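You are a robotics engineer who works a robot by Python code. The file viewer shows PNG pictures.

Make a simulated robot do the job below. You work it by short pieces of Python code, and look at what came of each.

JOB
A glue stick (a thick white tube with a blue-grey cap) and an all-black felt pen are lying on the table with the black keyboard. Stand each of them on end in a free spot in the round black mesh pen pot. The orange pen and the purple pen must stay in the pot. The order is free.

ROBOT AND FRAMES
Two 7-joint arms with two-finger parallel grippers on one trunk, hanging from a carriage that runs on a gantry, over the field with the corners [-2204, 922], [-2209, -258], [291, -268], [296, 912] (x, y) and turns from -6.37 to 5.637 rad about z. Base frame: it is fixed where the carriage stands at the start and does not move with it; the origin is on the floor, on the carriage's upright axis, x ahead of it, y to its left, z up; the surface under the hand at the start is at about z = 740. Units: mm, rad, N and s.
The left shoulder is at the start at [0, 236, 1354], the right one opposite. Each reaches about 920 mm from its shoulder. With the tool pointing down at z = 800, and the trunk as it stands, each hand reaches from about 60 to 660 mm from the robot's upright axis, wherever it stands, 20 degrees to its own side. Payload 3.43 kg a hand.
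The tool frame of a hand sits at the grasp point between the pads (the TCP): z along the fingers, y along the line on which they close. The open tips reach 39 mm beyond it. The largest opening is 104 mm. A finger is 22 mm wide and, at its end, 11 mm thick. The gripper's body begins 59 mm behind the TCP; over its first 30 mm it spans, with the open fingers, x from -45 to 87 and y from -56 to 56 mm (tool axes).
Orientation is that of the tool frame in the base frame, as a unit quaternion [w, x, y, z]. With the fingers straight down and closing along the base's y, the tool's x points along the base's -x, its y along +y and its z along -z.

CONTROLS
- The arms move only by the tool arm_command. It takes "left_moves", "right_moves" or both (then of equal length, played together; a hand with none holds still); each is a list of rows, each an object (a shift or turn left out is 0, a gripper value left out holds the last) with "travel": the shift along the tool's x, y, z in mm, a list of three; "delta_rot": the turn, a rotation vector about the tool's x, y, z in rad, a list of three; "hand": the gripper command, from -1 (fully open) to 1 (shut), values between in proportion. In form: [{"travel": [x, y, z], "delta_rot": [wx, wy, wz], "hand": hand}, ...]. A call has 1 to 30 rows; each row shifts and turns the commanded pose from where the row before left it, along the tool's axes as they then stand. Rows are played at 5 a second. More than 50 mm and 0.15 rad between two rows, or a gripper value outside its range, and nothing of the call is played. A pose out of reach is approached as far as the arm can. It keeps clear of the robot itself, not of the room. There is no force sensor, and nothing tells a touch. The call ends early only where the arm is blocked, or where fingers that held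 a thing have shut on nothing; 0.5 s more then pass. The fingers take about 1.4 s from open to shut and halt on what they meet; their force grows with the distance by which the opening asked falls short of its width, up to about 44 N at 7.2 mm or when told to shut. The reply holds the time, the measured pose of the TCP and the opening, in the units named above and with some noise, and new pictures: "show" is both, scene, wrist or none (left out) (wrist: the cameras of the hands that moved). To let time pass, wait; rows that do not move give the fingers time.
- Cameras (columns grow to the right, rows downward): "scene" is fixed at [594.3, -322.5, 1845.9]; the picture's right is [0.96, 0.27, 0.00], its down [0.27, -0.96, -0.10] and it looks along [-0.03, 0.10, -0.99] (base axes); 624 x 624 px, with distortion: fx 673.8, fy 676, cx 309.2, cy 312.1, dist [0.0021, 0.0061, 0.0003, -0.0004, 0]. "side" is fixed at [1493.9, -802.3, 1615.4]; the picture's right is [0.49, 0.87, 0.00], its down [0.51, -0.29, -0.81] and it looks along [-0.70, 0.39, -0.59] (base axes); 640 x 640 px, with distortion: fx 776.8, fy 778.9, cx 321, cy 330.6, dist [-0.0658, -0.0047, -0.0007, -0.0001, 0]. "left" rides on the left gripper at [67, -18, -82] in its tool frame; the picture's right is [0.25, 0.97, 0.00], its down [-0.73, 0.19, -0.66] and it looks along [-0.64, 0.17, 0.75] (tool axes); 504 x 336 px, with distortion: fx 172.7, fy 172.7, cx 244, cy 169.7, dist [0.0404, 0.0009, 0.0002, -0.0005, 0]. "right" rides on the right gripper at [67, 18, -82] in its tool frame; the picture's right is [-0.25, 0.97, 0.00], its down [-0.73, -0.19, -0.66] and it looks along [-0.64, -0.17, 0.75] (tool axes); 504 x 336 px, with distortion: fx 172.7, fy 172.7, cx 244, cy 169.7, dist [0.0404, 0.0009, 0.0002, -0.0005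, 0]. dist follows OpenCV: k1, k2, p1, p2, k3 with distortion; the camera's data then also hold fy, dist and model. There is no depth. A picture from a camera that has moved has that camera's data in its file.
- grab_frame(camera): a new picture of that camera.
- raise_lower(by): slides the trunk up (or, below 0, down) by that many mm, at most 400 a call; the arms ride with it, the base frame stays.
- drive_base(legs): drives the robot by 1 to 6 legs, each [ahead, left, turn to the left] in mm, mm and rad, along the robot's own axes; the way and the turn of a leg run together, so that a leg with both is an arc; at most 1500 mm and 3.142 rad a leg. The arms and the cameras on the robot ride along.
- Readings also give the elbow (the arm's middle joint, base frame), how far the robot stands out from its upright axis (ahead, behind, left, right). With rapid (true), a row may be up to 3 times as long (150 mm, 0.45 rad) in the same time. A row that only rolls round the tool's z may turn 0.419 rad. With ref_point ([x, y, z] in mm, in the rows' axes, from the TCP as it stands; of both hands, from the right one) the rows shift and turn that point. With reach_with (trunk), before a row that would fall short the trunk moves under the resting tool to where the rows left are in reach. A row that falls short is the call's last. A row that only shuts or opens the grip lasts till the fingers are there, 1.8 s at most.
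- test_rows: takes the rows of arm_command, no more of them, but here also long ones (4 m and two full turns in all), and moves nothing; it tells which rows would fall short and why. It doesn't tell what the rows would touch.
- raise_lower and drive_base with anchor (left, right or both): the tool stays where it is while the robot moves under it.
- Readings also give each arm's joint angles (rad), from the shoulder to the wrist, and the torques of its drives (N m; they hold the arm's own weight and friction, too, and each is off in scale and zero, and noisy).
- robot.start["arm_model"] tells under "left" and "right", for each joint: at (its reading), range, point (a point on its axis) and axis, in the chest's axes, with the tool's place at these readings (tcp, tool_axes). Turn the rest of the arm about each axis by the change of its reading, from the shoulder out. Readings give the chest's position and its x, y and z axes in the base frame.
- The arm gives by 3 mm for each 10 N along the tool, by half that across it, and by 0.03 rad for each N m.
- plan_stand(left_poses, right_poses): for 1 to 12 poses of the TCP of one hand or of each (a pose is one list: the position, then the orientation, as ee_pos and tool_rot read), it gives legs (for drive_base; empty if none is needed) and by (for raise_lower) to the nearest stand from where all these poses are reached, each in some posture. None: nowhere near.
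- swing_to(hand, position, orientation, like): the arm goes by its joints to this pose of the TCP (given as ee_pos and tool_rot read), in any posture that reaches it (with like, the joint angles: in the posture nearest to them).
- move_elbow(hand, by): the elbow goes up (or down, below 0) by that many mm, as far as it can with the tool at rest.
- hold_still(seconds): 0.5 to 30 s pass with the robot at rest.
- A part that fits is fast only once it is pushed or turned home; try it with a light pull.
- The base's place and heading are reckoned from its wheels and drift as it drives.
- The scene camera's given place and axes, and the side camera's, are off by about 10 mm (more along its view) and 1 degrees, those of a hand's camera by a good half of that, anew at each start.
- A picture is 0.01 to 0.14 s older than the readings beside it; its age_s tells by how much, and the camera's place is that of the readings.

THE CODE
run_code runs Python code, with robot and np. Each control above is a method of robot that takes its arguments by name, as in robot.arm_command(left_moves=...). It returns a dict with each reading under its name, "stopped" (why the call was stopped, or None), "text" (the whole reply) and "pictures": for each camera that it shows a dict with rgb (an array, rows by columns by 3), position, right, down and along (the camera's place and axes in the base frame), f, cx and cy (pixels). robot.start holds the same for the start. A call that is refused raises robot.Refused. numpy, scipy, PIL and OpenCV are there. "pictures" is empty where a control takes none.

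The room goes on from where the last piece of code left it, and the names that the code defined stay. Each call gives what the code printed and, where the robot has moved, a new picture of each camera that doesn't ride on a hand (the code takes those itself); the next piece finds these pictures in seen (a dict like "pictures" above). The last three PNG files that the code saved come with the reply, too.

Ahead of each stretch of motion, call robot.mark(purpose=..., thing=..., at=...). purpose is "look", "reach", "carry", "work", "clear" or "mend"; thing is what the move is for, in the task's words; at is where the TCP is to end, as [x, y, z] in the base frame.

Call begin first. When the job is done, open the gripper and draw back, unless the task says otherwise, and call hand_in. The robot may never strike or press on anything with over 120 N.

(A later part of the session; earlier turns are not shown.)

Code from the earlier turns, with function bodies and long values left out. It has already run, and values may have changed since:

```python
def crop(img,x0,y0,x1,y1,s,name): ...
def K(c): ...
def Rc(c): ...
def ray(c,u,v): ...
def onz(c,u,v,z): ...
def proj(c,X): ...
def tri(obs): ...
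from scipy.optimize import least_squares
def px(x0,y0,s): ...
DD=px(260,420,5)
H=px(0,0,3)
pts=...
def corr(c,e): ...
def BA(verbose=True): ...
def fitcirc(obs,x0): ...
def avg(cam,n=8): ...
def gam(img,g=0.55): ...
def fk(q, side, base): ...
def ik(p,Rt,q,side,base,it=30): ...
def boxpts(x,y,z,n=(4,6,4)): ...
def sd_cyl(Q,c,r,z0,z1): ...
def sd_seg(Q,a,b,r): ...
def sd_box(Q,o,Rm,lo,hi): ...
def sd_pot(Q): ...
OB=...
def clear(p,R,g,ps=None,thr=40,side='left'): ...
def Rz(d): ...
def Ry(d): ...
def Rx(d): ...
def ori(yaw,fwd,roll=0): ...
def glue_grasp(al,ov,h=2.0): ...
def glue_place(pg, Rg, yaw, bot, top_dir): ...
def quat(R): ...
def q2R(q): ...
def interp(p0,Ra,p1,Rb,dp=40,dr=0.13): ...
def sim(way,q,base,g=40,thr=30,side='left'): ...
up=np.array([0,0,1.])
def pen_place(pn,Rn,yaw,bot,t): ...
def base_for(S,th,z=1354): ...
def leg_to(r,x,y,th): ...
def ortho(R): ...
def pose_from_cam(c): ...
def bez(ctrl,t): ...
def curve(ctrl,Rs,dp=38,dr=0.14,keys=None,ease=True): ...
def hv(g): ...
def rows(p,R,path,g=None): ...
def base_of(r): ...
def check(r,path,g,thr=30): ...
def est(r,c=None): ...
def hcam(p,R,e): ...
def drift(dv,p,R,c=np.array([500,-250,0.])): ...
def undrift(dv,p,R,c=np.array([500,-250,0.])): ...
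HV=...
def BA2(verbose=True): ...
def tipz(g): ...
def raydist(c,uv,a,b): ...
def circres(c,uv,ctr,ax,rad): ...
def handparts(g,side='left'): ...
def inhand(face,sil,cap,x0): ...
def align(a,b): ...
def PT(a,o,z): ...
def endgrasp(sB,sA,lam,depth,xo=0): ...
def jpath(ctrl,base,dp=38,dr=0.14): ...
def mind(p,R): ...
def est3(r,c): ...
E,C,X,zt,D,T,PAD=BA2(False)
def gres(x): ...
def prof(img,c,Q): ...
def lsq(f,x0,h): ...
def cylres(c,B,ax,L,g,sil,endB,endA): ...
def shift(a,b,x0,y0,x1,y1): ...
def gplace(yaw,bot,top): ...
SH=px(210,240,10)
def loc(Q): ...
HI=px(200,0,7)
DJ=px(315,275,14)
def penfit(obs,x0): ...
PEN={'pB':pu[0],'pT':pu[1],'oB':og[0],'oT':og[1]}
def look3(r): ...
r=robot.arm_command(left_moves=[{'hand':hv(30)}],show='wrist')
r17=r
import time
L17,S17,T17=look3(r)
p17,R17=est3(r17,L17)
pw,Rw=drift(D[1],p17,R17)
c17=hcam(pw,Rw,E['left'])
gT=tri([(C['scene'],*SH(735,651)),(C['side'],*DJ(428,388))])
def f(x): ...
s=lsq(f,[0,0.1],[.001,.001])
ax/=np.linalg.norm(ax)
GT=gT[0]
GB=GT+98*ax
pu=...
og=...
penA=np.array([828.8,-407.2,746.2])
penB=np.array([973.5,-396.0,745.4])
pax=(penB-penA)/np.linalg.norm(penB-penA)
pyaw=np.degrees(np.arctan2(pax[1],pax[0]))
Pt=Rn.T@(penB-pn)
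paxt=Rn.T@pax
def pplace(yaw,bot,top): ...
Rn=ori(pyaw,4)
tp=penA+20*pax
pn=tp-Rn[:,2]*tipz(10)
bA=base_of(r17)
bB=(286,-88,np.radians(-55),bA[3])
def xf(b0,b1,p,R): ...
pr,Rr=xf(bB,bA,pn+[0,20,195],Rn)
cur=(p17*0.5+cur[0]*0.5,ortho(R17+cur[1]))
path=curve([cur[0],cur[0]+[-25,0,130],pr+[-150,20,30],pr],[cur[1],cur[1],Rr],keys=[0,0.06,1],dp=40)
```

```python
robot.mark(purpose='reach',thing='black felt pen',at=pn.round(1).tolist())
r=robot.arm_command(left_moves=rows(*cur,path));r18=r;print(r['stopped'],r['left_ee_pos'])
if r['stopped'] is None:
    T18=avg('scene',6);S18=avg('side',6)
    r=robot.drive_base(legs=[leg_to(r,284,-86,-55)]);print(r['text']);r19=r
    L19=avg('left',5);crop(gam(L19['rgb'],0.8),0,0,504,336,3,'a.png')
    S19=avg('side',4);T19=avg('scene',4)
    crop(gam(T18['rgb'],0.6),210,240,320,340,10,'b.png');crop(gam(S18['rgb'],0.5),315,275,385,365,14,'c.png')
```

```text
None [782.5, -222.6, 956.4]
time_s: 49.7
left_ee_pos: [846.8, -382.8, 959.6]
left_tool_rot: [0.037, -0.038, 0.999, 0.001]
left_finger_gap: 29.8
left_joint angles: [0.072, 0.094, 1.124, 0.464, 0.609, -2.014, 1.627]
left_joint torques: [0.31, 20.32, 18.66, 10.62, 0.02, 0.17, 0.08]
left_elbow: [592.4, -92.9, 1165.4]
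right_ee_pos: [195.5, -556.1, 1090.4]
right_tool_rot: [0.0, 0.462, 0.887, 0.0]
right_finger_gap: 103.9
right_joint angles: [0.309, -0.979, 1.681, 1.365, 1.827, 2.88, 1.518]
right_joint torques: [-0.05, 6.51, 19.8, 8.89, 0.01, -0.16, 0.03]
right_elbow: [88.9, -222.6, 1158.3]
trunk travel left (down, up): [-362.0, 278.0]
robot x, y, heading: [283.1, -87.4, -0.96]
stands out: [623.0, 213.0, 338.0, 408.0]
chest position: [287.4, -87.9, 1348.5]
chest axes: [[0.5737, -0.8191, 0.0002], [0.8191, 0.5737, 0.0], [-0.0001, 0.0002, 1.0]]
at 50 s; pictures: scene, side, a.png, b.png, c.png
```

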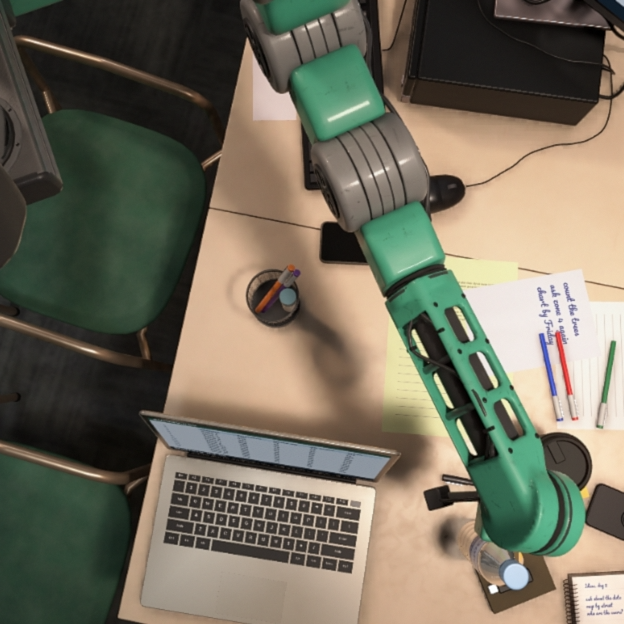

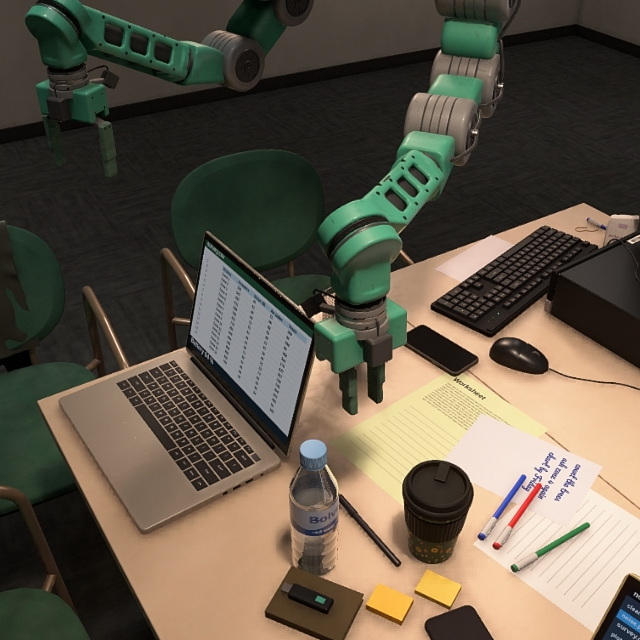

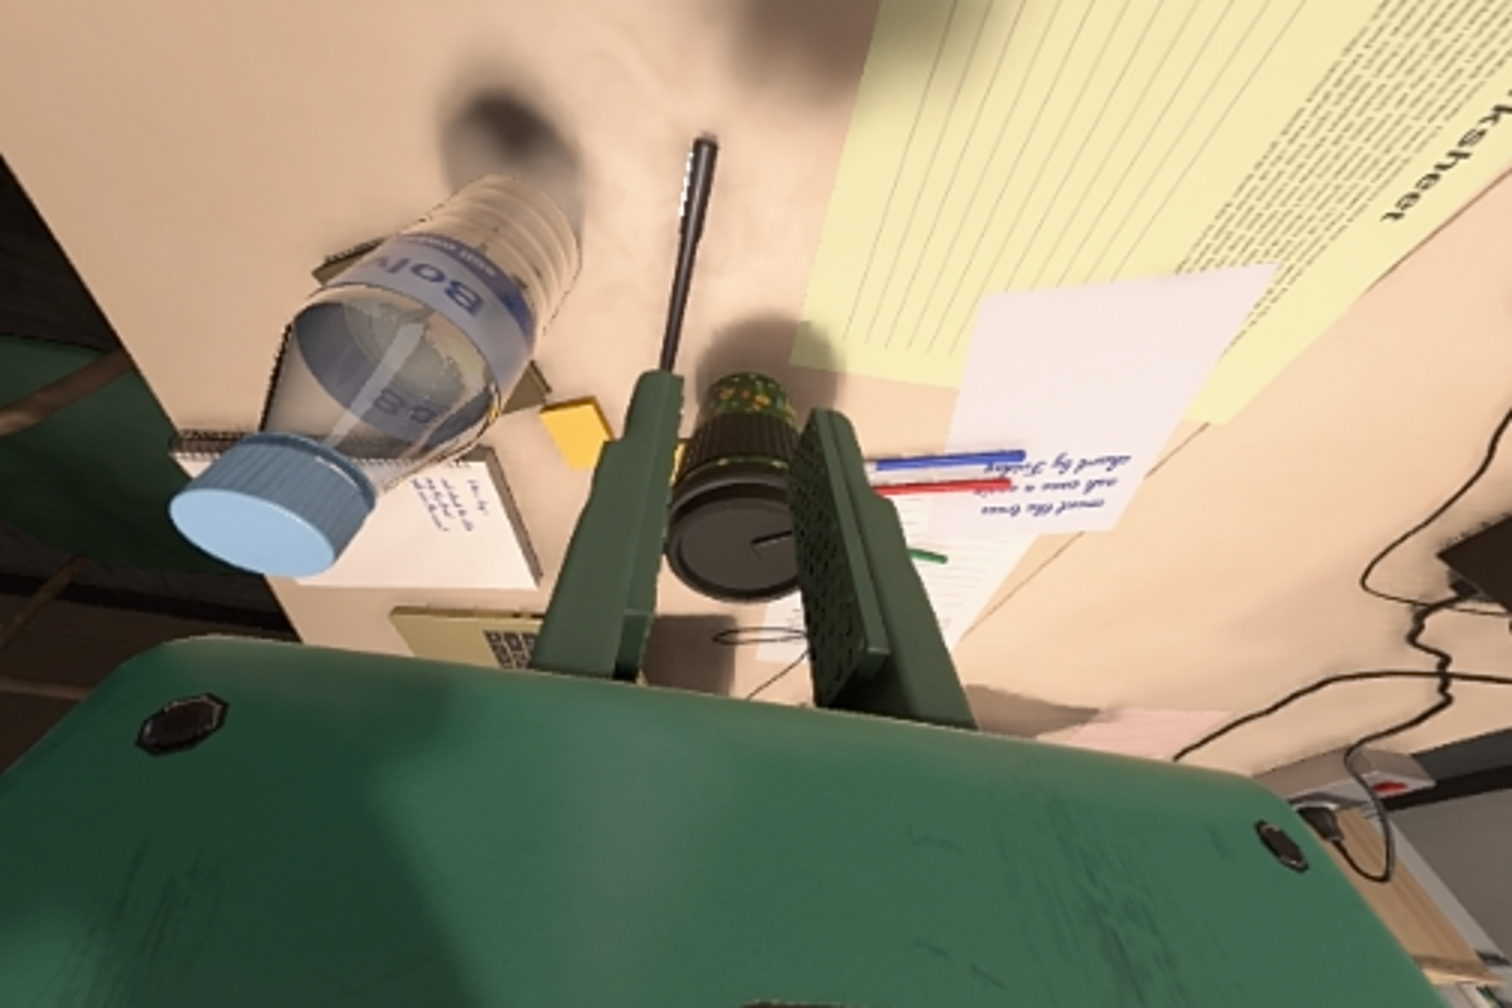

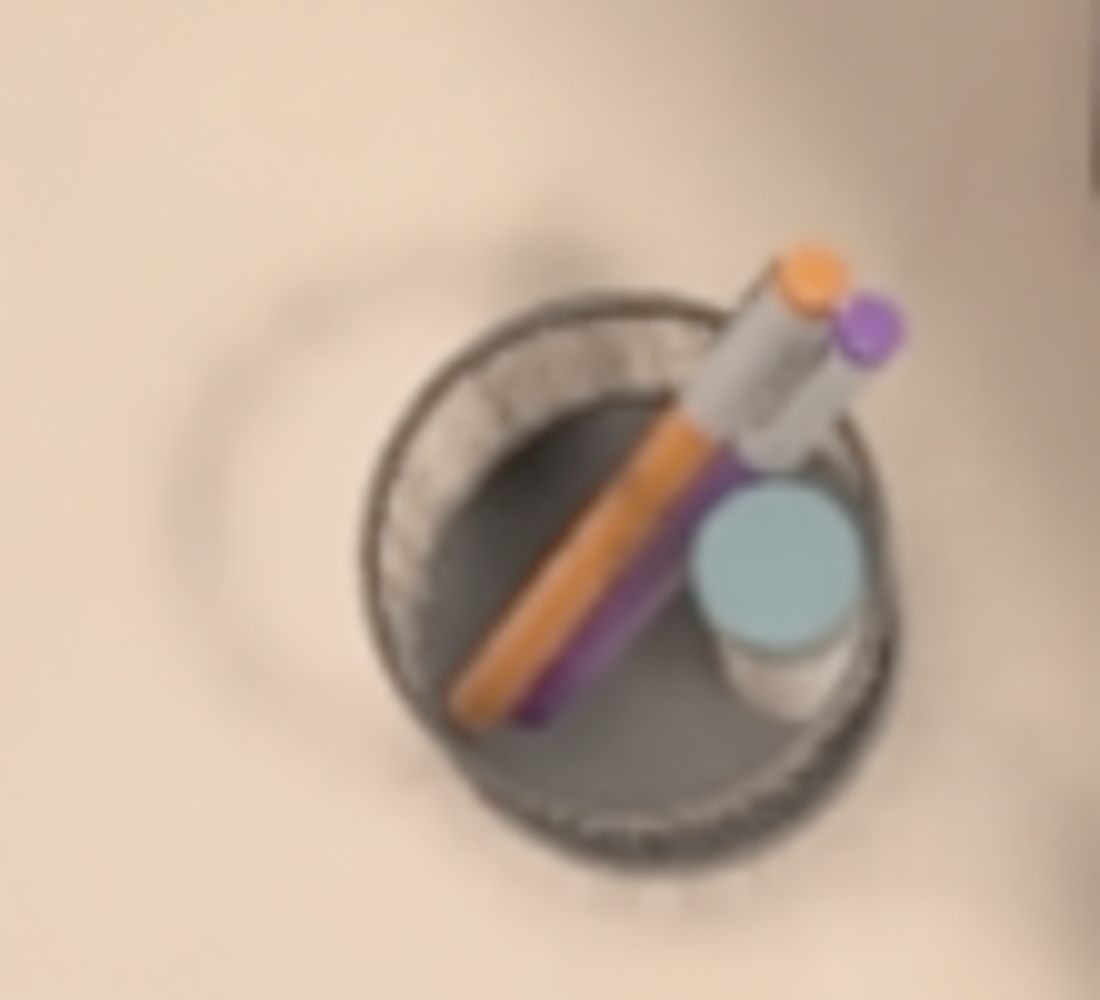

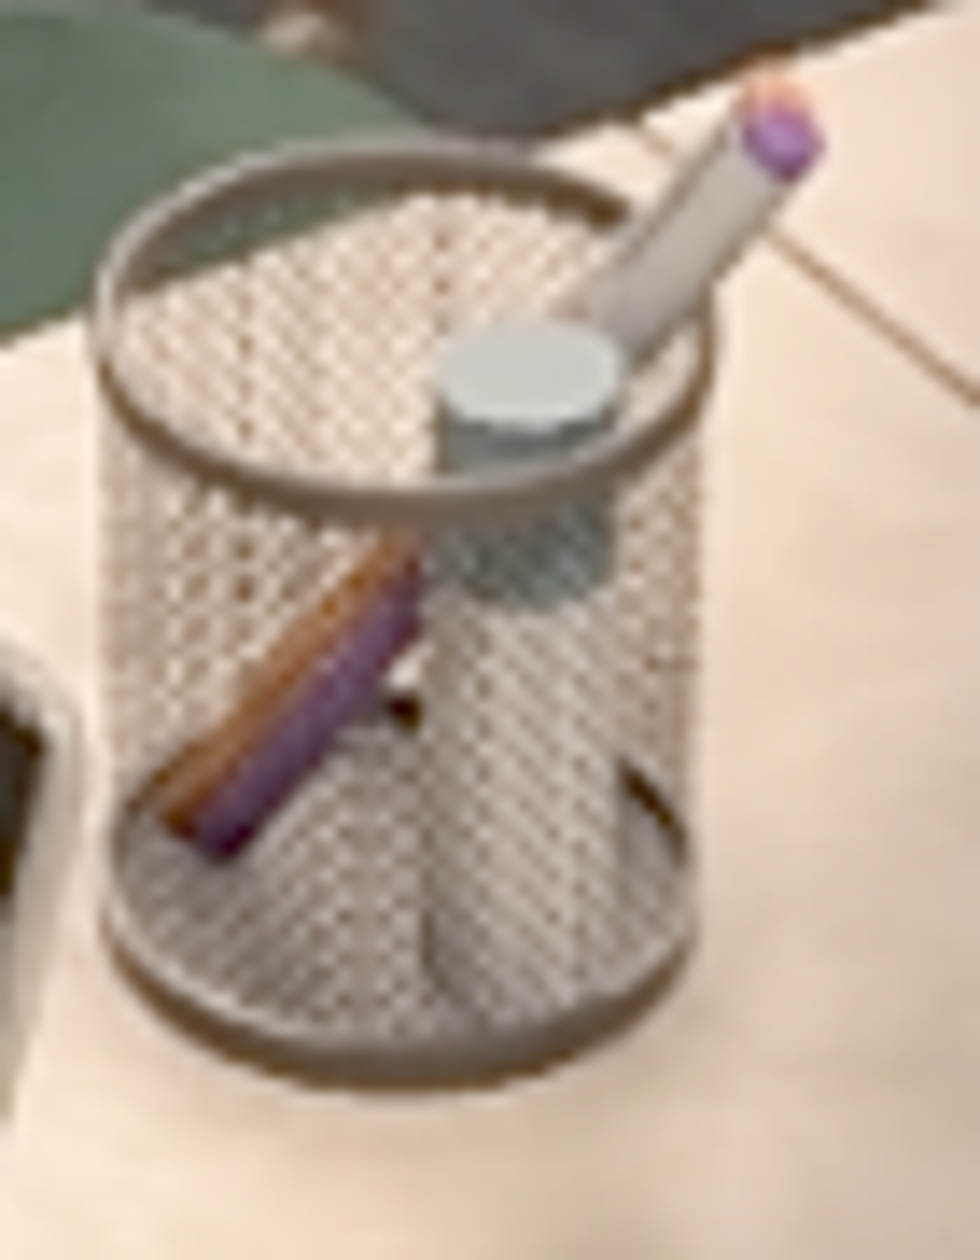

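```python
HV['L19']=(2,*est3(r19,L19))
for n,uv in dict(ws3=(789,364),n3=(985,297),n1=(1282,262),n2=(1113,529),ws2=(1226,424),bcap=(254,527),penA=(706,142),cuptab=(753,546)).items(): pts[n]['L19']=H(*uv)
E,C,X,zt,D,T,PAD=BA2(False)
for k in pts:
    if 'L19' in pts[k]:print(k,X[k],{v:(proj(C[v],X[k])[0]-uv).round(1).tolist() for v,uv in pts[k].items()})
print(T['L19'][0]-HV['L19'][1])
print('bottle radius',[raydist(C['L19'],H(*p),X['bcap'],X['bcap']-100*up) for p in[(500,400),(533,345),(578,260),(300,310),(390,238)]],[raydist(C['side'],DD(*p),X['bcap'],X['bcap']-100*up) for p in[(148,370),(393,380)]])
crop(gam(L19['rgb'],0.7),200,35,270,135,12,'a.png')
```

```text
table 741.0659058153179 +- 0.7840542103663586 pad [ 10.251  38.667 -30.293   0.186   0.936] cost 81.19467307250906 drift [array([0., 0., 0.]), array([-0.431,  0.608, -0.001]), array([-0.232,  1.637, -0.001])]
ws2 [871.797 -33.814 741.183] {'scene': [-0.4, -0.0], 'side': [0.2, -0.1], 'L0': [0.5, 0.1], 'L1': [-0.2, 0.0], 'L19': [-0.3, 0.0]}
ws3 [ 923.387 -325.646  741.121] {'scene': [0.2, -0.2], 'L19': [-0.2, -0.3]}
n1 [ 787.455 -104.941  741.171] {'scene': [-0.1, 0.1], 'side': [0.1, 0.1], 'L0': [0.3, 0.2], 'L1': [0.2, 0.1], 'L19': [-0.1, -0.3]}
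n2 [976.522 -17.193 740.841] {'scene': [-0.1, 0.1], 'side': [0.0, -0.5], 'L0': [0.7, 0.1], 'L1': [-0.2, 0.6], 'L19': [-0.1, 0.3]}
n3 [ 849.388 -236.566  741.02 ] {'scene': [0.2, -0.9], 'L0': [-0.8, 0.6], 'R0': [-0.4, 0.3], 'L1': [-0.9, -0.5], 'L19': [0.0, -0.1]}
bcap [ 905.287 -489.455  952.72 ] {'scene': [-1.0, 0.2], 'side': [-0.6, 0.1], 'L0': [0.3, -0.3], 'L1': [-0.1, 0.0], 'L19': [0.2, 1.0]}
penA [ 829.436 -407.075  747.411] {'scene': [0.0, -0.1], 'side': [-1.0, 1.1], 'R0': [0.5, 0.6], 'L5': [0.3, 0.4], 'L19': [0.3, -0.5]}
cuptab [ 958.638 -337.708  868.56 ] {'scene': [0.0, 0.2], 'side': [0.5, -0.3], 'L19': [-0.2, -0.4]}
[-0.359  1.327 -0.236]
bottle radius [np.float64(30.610986760202014), np.float64(30.62372755213524), np.float64(28.271342761900826), np.float64(29.04110737802381), np.float64(30.765174190594)] [np.float64(30.26020606868096), np.float64(31.963473486141176)]
at 50 s; pictures: a.png
```

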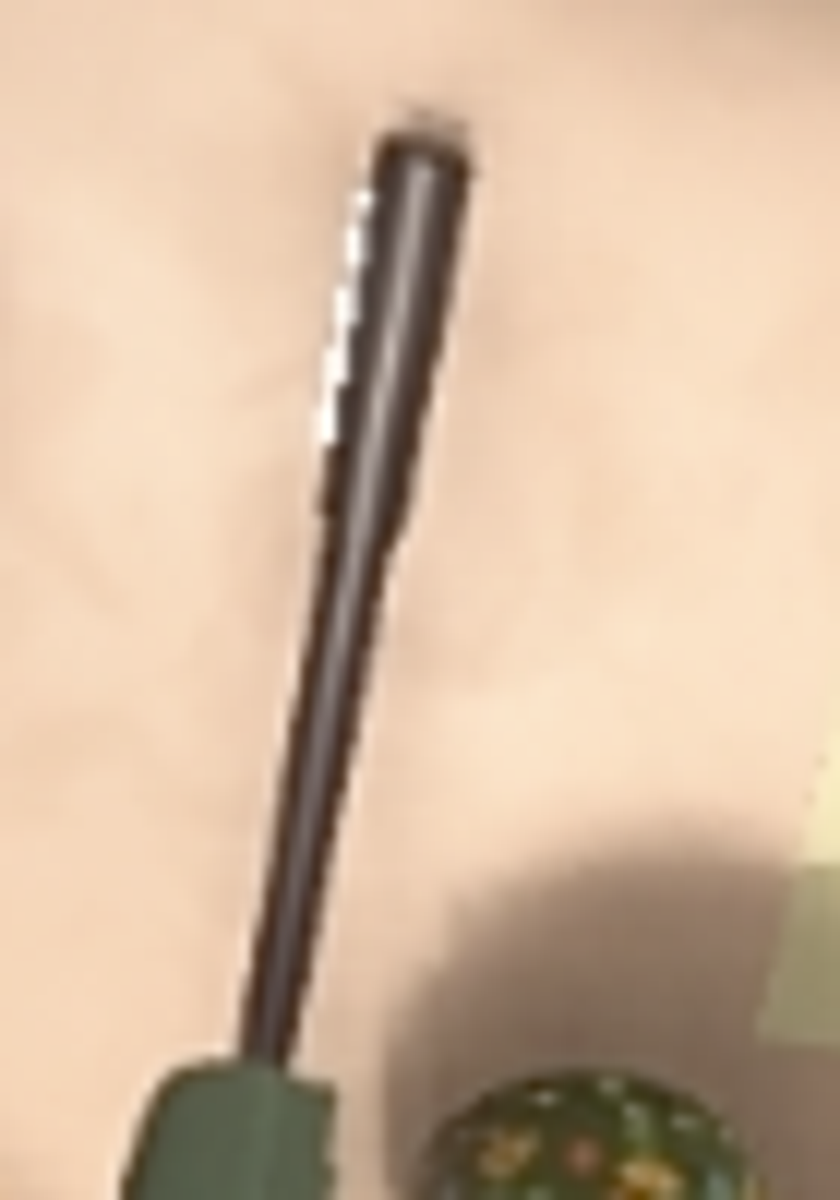

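```python
HJ=px(200,35,12)
pa_=onz(C['L19'],*HJ(425,145),746.3);pb_=onz(C['L19'],*HJ(265,1040),745.4);print(pa_,pb_,np.degrees(np.arctan2(*(pb_-pa_)[[1,0]])))
OB['bottle']=lambda Q:np.minimum(sd_cyl(Q,X['bcap'][:2],31.5,739,905),sd_cyl(Q,X['bcap'][:2],20,739,953));OB['table']=lambda Q:Q[:,2]-741.2
penA=np.array([829.0,-407.0,746.3])
Rn=ori(pyaw,4.5);tp=penA+21*pax;tp[2]=742.5;pn=tp-Rn[:,2]*tipz(10)
pn_r,Rn_r=undrift(D[2],pn,Rn)
cur=HV['L19'][1:]
path=curve([cur[0],pn_r+[-4,16,110],pn_r+[-2,2,70],pn_r+[-1,0,26]],[cur[1],Rn_r],dp=32)
check(r19,path+[(pn_r,Rn_r)],24,35)
t=robot.test_rows(left_moves=rows(*cur,path+[(pn_r-2*up,Rn_r)]))['text'];print(t)
if t.startswith('every'):
    robot.mark(purpose='reach',thing='black felt pen',at=pn_r.round(1).tolist())
    r=robot.arm_command(left_moves=rows(*cur,path,22),show='wrist');print(r['text']);r20=r;cur=path[-1]
    L20=avg('left',5);crop(gam(L20['rgb'],0.7),180,60,320,230,7,'a.png');crop(gam(L20['rgb'],0.7),0,0,504,336,2,'b.png')
    print(cur,est3(r,L20))
```

```text
[ 830.057 -407.295  746.3  ] [ 948.085 -398.653  745.4  ] 4.187342862867439
[ 847. -385.  943.] 0.0 [ 0.07  0.09  1.09  0.47  0.59 -1.97  1.61] {}
[ 846. -388.  915.] 0.0 [ 0.06  0.12  1.02  0.46  0.55 -1.89  1.58] {}
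[ 846. -392.  887.] 0.0 [ 0.06  0.16  0.94  0.44  0.51 -1.81  1.55] {}
[ 846. -397.  859.] 0.0 [ 0.05  0.22  0.85  0.41  0.46 -1.73  1.52] {'box-bottle': 24.9}
[ 847. -402.  832.] 0.0 [ 0.05  0.29  0.74  0.37  0.42 -1.63  1.49] {'box-bottle': 16.1, 'cam-laptop': 33.3}
[ 847. -406.  804.] 0.0 [ 0.05  0.38  0.62  0.33  0.38 -1.54  1.46] {'box-bottle': 13.0, 'cam-laptop': 31.2}
[ 848. -407.  790.] 0.0 [ 0.04  0.43  0.55  0.31  0.36 -1.48  1.44] {'fing-table': 23.9, 'box-bottle': 12.1, 'cam-laptop': 29.8, 'fore-laptop': 28.0}
[ 849. -407.  764.] 0.0 [ 0.05  0.54  0.41  0.26  0.32 -1.38  1.41] {'fing-table': -2.1, 'box-bottle': 11.3, 'cam-laptop': 27.4, 'fore-laptop': 18.7}
every row is in reach
time_s: 51.5
left_ee_pos: [847.4, -407.8, 788.5]
left_tool_rot: [0.039, -0.038, 0.999, 0.001]
left_finger_gap: 21.9
left_joint angles: [0.045, 0.44, 0.552, 0.295, 0.358, -1.475, 1.438]
left_joint torques: [0.29, 21.86, 18.22, 10.52, -0.08, 0.28, 0.15]
left_elbow: [617.8, -131.5, 1143.6]
right_ee_pos: [195.7, -556.1, 1090.4]
right_tool_rot: [0.0, 0.462, 0.887, 0.0]
right_finger_gap: 103.9
right_joint angles: [0.309, -0.979, 1.679, 1.365, 1.827, 2.88, 1.518]
right_joint torques: [0.57, 6.26, 19.51, 9.37, 0.12, -0.21, 0.04]
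right_elbow: [94.9, -221.6, 1159.3]
left joints allow a turn about the tool's z of: [4.363, -1.571]
trunk travel left (down, up): [-362.0, 278.0]
robot x, y, heading: [283.6, -87.5, -0.96]
stands out: [642.0, 214.0, 322.0, 408.0]
chest position: [287.8, -88.0, 1348.5]
chest axes: [[0.5735, -0.8192, 0.0001], [0.8192, 0.5735, 0.0], [-0.0001, 0.0, 1.0]]
(array([ 847.652, -406.818,  789.707]), array([[-0.994, -0.078,  0.078],
       [-0.078,  0.997,  0.006],
       [-0.078,  0.   , -0.997]])) (array([ 848.284, -407.548,  789.356]), array([[-0.994, -0.076,  0.078],
       [-0.076,  0.997,  0.006],
       [-0.078, -0.   , -0.997]]))
at 52 s; pictures: scene, side, a.png, b.png
```

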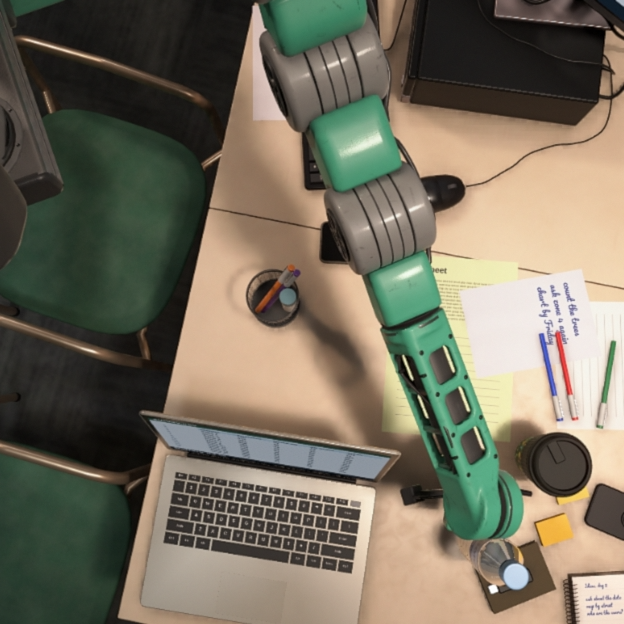

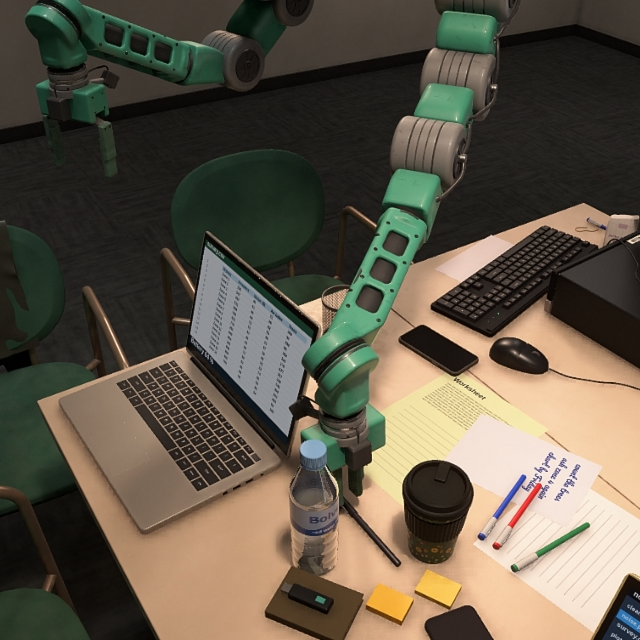

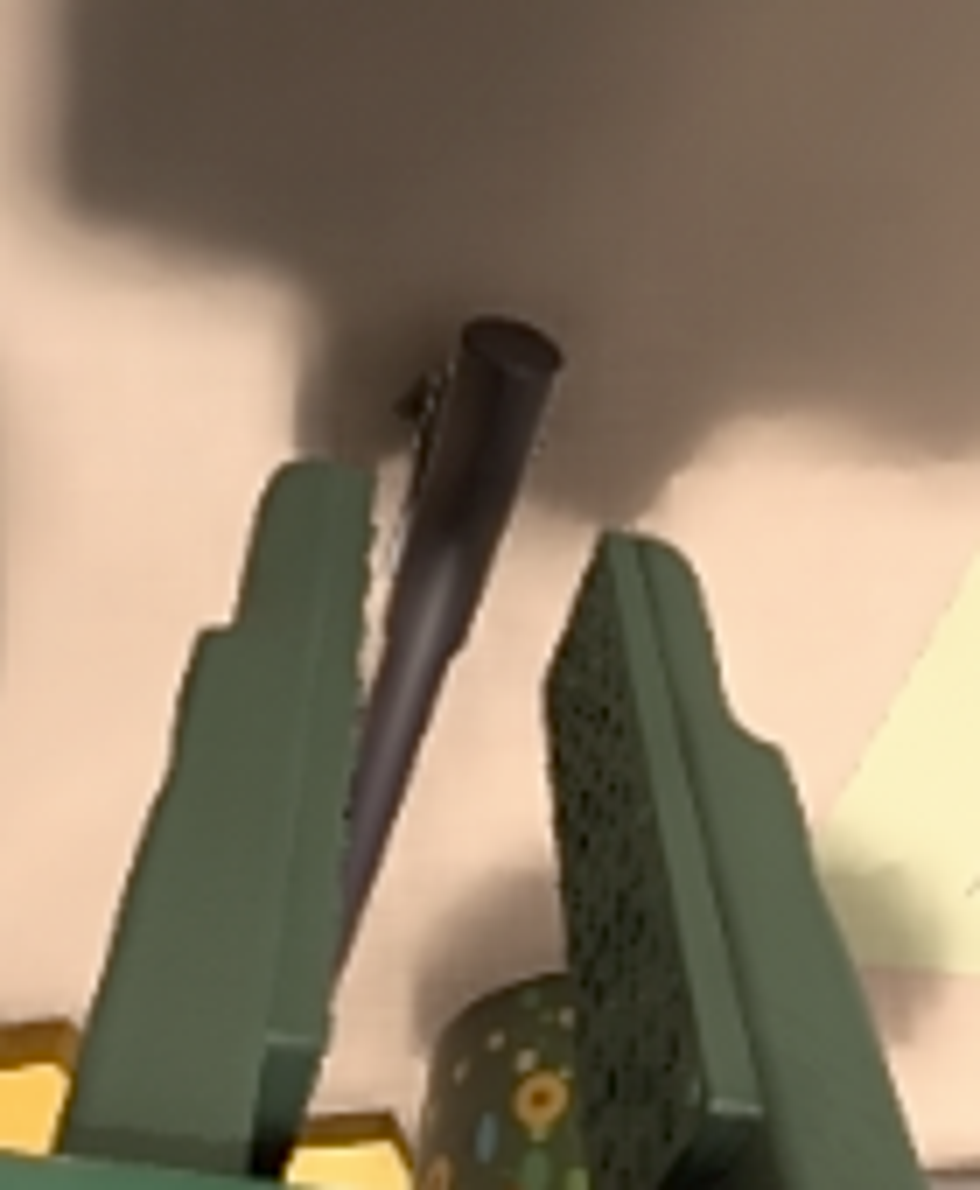

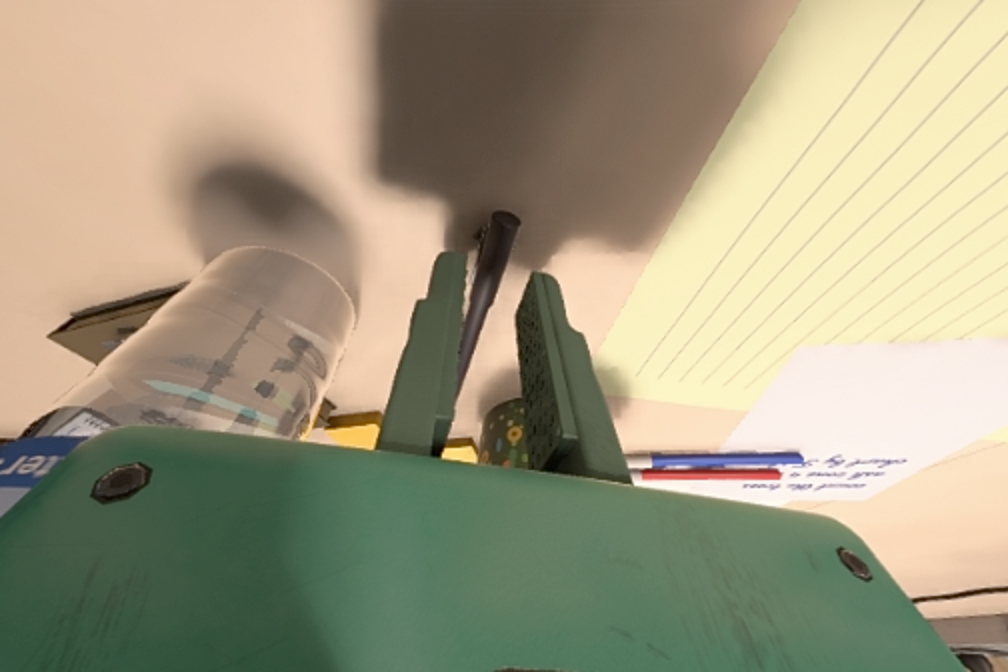

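```python
HK=px(180,60,7);p20,R20=est3(r20,L20);c20=hcam(p20,R20,E['left']);c19=hcam(*HV['L19'][1:],E['left'])
print(tri([(c20,*HK(511,346)),(c19,*HJ(425,140))]))
for z in(746.3,):
    a=onz(c20,*HK(511,346),z);b=onz(c20,*HK(429,625),z);c=onz(c20,*HK(385,770),z-0.4);print(a,b,c,np.degrees(np.arctan2(*(c-a)[[1,0]])))
    print([raydist(c20,HK(*p),a,c) for p in[(456,360),(552,390),(391,612),(469,633),(362,750),(412,770)]])
print(pn_r+Rn_r[:,2]*tipz(10))
```

```text
(array([ 829.946, -408.842,  749.726]), [0.7, 0.7])
[ 831.92  -408.735  746.3  ] [ 871.263 -405.27   746.3  ] [ 899.65  -402.889  745.9  ] 4.9334421273351
[np.float64(5.347567181422091), np.float64(5.7080916043574055), np.float64(5.148727034683458), np.float64(5.4278838761558825), np.float64(4.05085334774865), np.float64(3.8018067913598435)]
[ 850.316 -406.688  742.5  ]
at 52 s; pictures: none, as the robot has not moved
```

```python
tp=np.array([852.5,-407.2,741.0+10.5*np.sin(np.radians(4.5))]);Rn_r=ori(4.6,4.5);pn_r=tp-Rn_r[:,2]*tipz(10)
cur=((p20+cur[0])/2,ortho(R20+cur[1]))
path=[(pn_r+[-0.3,0,16],Rn_r),(pn_r+[0,0,7],Rn_r),(pn_r+[0,0,2.2],Rn_r),(pn_r+[0,0,1.2],Rn_r),(pn_r,Rn_r)]
mv=rows(*cur,path,[22,19,19,5.5,5.5])+[{'hand':hv(5.5)}]
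r=robot.arm_command(left_moves=mv,show='wrist');print(r['text']);r21=r
L21=avg('left',3);print(pn_r,est3(r,L21))
cur=(pn_r,Rn_r)
if r['stopped'] is None and r['left_finger_gap']>7:
    path=[(pn_r+[0,0,5],Rn_r),(pn_r+[0,0,13],Rn_r)]
    robot.mark(purpose='carry',thing='black felt pen',at=[500,-230,872])
    r=robot.arm_command(left_moves=rows(*cur,path),show='wrist');print(r['text']);r22=r;cur=path[-1]
L22=avg('left',4)
crop(np.hstack([gam(L21['rgb'],0.7)[70:230,190:310],gam(L22['rgb'],0.7)[70:230,190:310]]),0,0,240,160,6,'a.png')
S22=avg('side',4);crop(gam(S22['rgb'],0.6),310,470,420,580,8,'b.png')
```

```text
time_s: 52.8
left_ee_pos: [851.6, -407.5, 764.3]
left_tool_rot: [0.039, -0.043, 0.998, 0.001]
left_finger_gap: 13.1
left_joint angles: [0.049, 0.565, 0.333, 0.328, 0.328, -1.4, 1.421]
left_joint torques: [-0.1, 21.45, 15.5, 9.47, 0.12, 0.13, 0.2]
left_elbow: [622.7, -139.4, 1140.3]
right_ee_pos: [195.8, -556.1, 1090.3]
right_tool_rot: [0.0, 0.462, 0.887, 0.0]
right_finger_gap: 103.9
right_joint angles: [0.309, -0.979, 1.679, 1.363, 1.827, 2.88, 1.518]
right_joint torques: [-0.1, 6.44, 19.8, 9.43, 0.03, -0.19, 0.1]
right_elbow: [94.9, -221.6, 1159.3]
left joints allow a turn about the tool's z of: [4.363, -1.571]
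trunk travel left (down, up): [-362.0, 278.0]
robot x, y, heading: [283.6, -87.5, -0.96]
stands out: [644.0, 214.0, 323.0, 408.0]
chest position: [287.9, -88.0, 1348.5]
chest axes: [[0.5735, -0.8192, 0.0001], [0.8192, 0.5735, 0.0001], [-0.0001, 0.0, 1.0]]
[ 850.836 -407.334  763.031] (array([ 851.398, -407.586,  764.637]), array([[-0.993, -0.086,  0.077],
       [-0.086,  0.996,  0.005],
       [-0.078, -0.001, -0.997]]))
time_s: 53.8
left_ee_pos: [850.4, -406.8, 776.0]
left_tool_rot: [0.039, -0.04, 0.998, 0.002]
left_finger_gap: 13.1
left_joint angles: [0.049, 0.51, 0.405, 0.354, 0.347, -1.452, 1.433]
left_joint torques: [0.73, 23.24, 16.77, 9.79, -0.01, 0.21, 0.11]
left_elbow: [620.5, -137.1, 1134.6]
right_ee_pos: [195.7, -556.1, 1090.3]
right_tool_rot: [0.0, 0.462, 0.887, 0.0]
right_finger_gap: 103.9
right_joint angles: [0.309, -0.979, 1.681, 1.363, 1.827, 2.88, 1.518]
right_joint torques: [0.34, 6.65, 18.76, 9.83, 0.06, -0.25, 0.1]
right_elbow: [94.9, -221.6, 1159.3]
left joints allow a turn about the tool's z of: [4.363, -1.571]
trunk travel left (down, up): [-362.0, 278.0]
robot x, y, heading: [283.6, -87.6, -0.96]
stands out: [644.0, 214.0, 323.0, 408.0]
chest position: [287.8, -88.0, 1348.4]
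chest axes: [[0.5734, -0.8192, 0.0], [0.8192, 0.5734, 0.0], [0.0, 0.0, 1.0]]
at 54 s; pictures: scene, side, a.png, b.png
```

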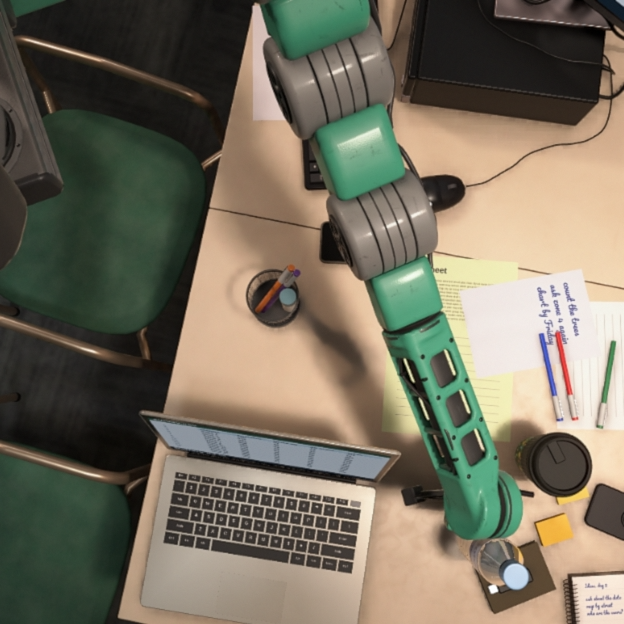

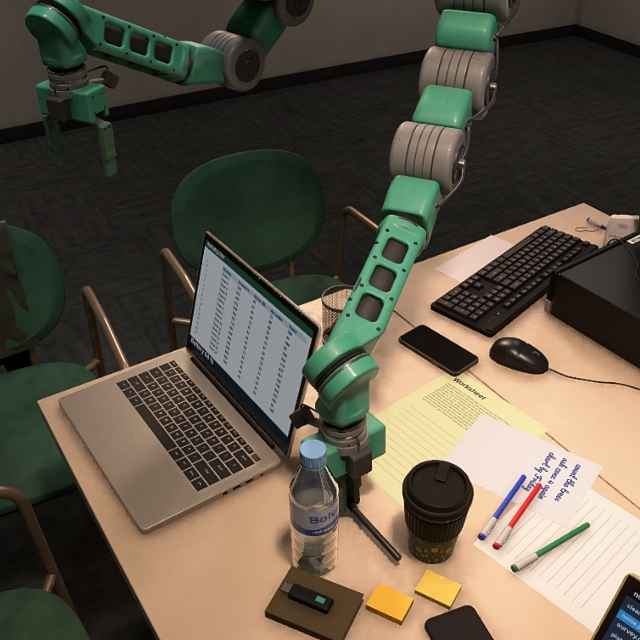

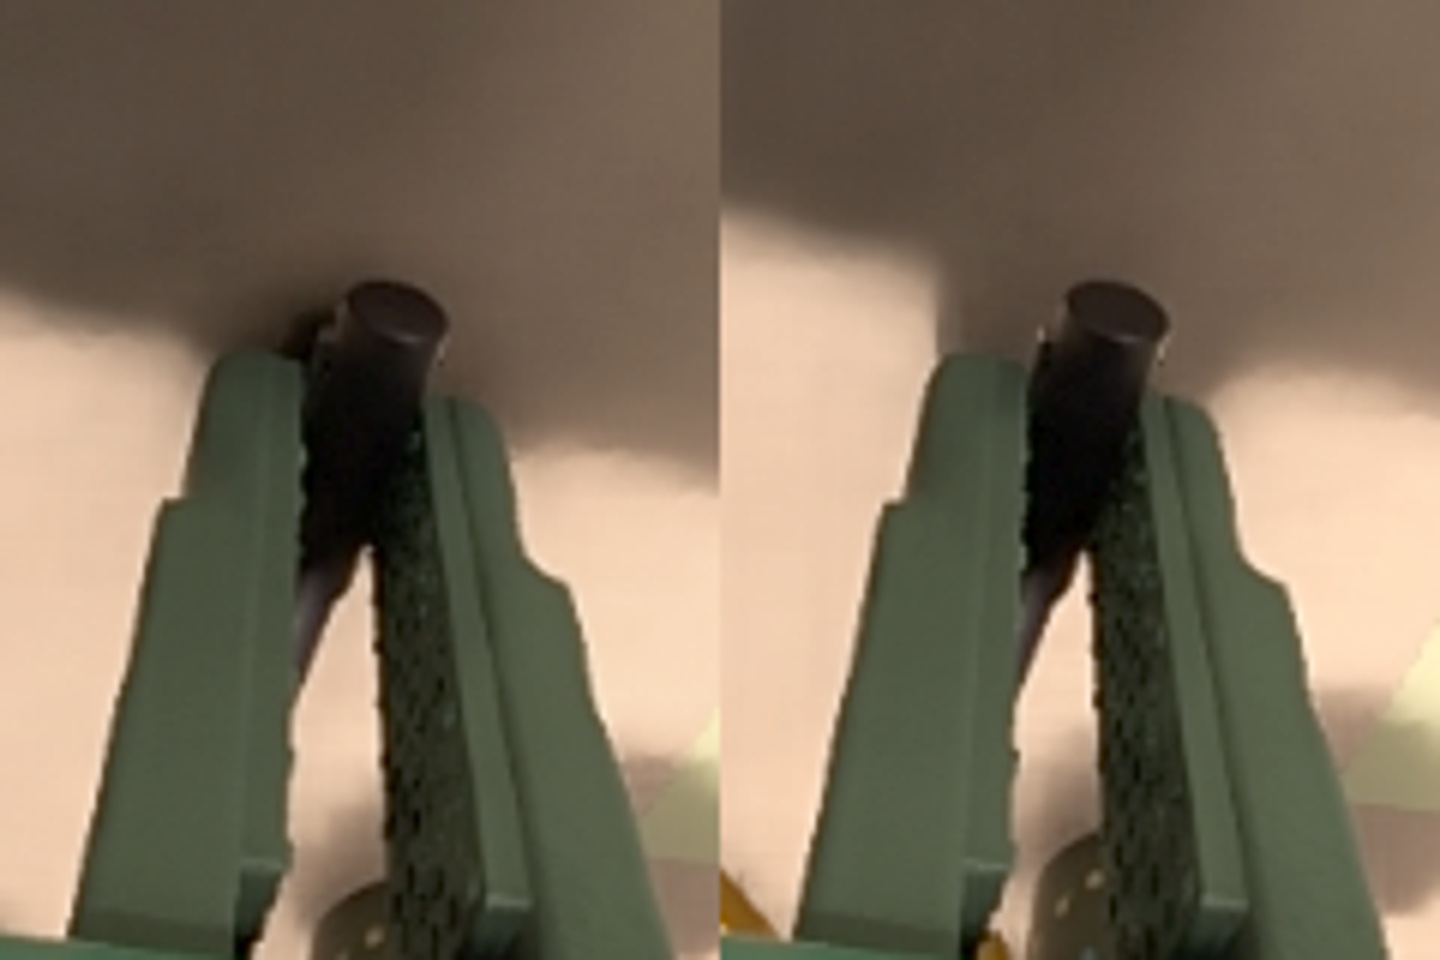

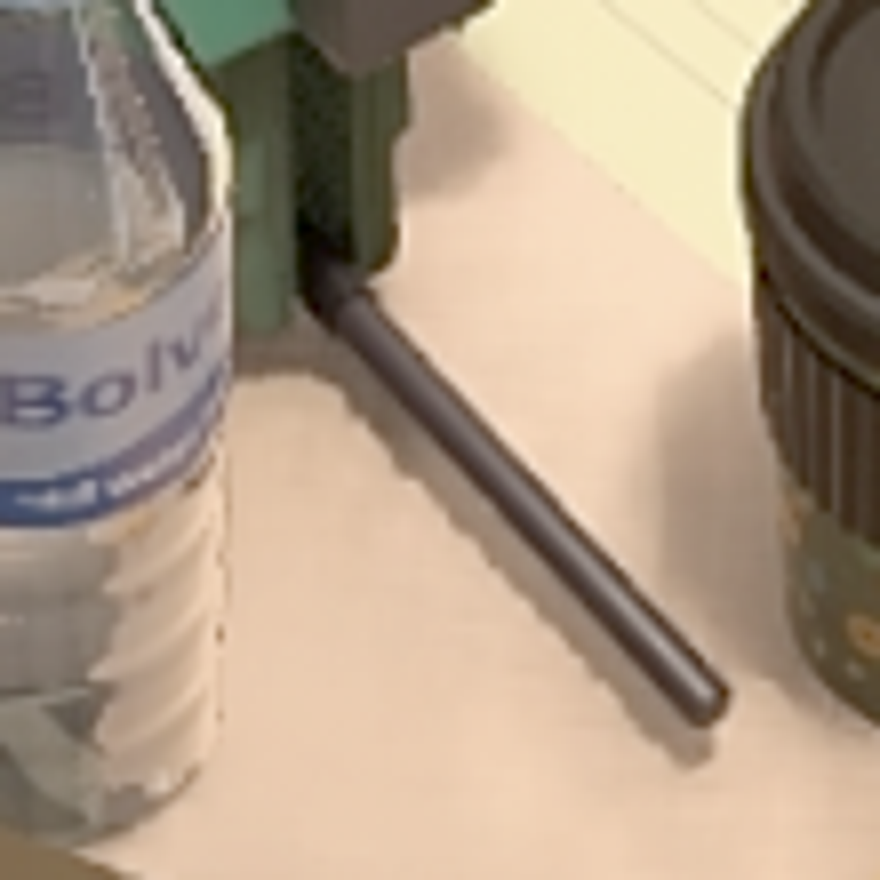

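```python
T22=avg('scene',6);p22,R22=est3(r22,L22);pw,Rw=drift(D[2],p22,R22);c22=hcam(pw,Rw,E['left'])
DK=px(310,470,8);HL=px(190-120,70,6)
crop(gam(T22['rgb'],0.7),500,470,560,520,14,'a.png');crop(gam(T22['rgb'],0.6),210,240,320,340,10,'b.png')
def f(x):
    a=np.array([x[0],x[1],x[2]]);ax=np.array([-1,x[3],x[4]]);ax/=np.linalg.norm(ax);A=pw+Rw@a;B=pw+Rw@(a+145*ax)
    def ln(c,uv): o,d=ray(c,*uv);n=np.cross(d,B-A);return (o-A)@n/np.linalg.norm(n)
    return list(proj(c22,A)[0]-HL(1118,313))+list(proj(C['side'],B)[0]-DK(710,707))+[ln(C['side'],DK(352,310)),ln(c22,HL(1042,565)),(x[2]-15.2)*1.5]
s=least_squares(f,[22,1,15,0,0.08]);print(s.x,s.fun)
Pa=s.x[:3];paxt=np.array([-1,s.x[3],s.x[4]]);paxt/=np.linalg.norm(paxt);Pt=Pa+145*paxt;print(Pt,pw+Rw@Pt,proj(C['scene'],pw+Rw@Pt))
GT=tri([(C['scene'],*SH(777,565)),(C['side'],*DJ(530,375))])[0];GB=GT-98*up;print('glue',loc(GT))
pu=penfit([(C['scene'],'T',SH(868,330)),(C['side'],'T',DJ(783,140)),(C['side'],'B',DJ(215,845)),(C['scene'],'B',SH(527,712))],[480,-220,748,531,-170,873])
og=penfit([(C['scene'],'T',SH(813,277)),(C['side'],'B',DJ(178,818)),(C['scene'],'B',SH(470,712)),(C['side'],'T',DJ(775,105))],[470,-220,748,522,-163,871])
for k in(pu,og):print(k[2],loc(k[0]),loc(k[1]))
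PEN.update(pB=pu[0],pT=pu[1],oB=og[0],oT=og[1])
rim4={'scene':[SH(*p) for p in[(625,303),(530,321),(440,390),(369,550),(383,640),(640,825),(760,790),(870,480)]],'side':[DJ(*p) for p in[(105,330),(410,505),(250,478),(580,470),(708,340),(420,160),(250,185)]]}
fc=fitcirc(rim4,[490,-200,835,40]);print(fc,loc(fc[0][:3]))
```

```text
[22.375  0.79  15.211 -0.018  0.064] [ 0.43   0.022  0.369  0.032  0.709 -1.529  0.017]
[-122.302   -1.844   24.524] [ 974.752 -397.974  761.844] [[534.649 496.285]]
glue [ 20.2  10.9 841. ]
[ 0.   0.1  0.1 -0.1 -0.   0.1 -0.1 -0.  -0.1] [-25.5   0.7 748.1] [ 47.1 -10.1 869.5]
[-0.2  0.2 -0.5 -0.1  0.3 -0.3  0.3  0.1  0. ] [-33.1  -3.6 748.2] [ 43.2 -21.5 866.7]
(array([ 497.132, -203.381,  836.793,   39.546]), array([ 0.557,  0.808, -0.106,  0.219, -0.274,  0.73 ,  0.813, -0.509,
       -0.818,  0.33 , -0.136, -0.728, -0.403,  0.058, -0.541])) [  0.1  -0.3 836.8]
at 54 s; pictures: a.png, b.png
```

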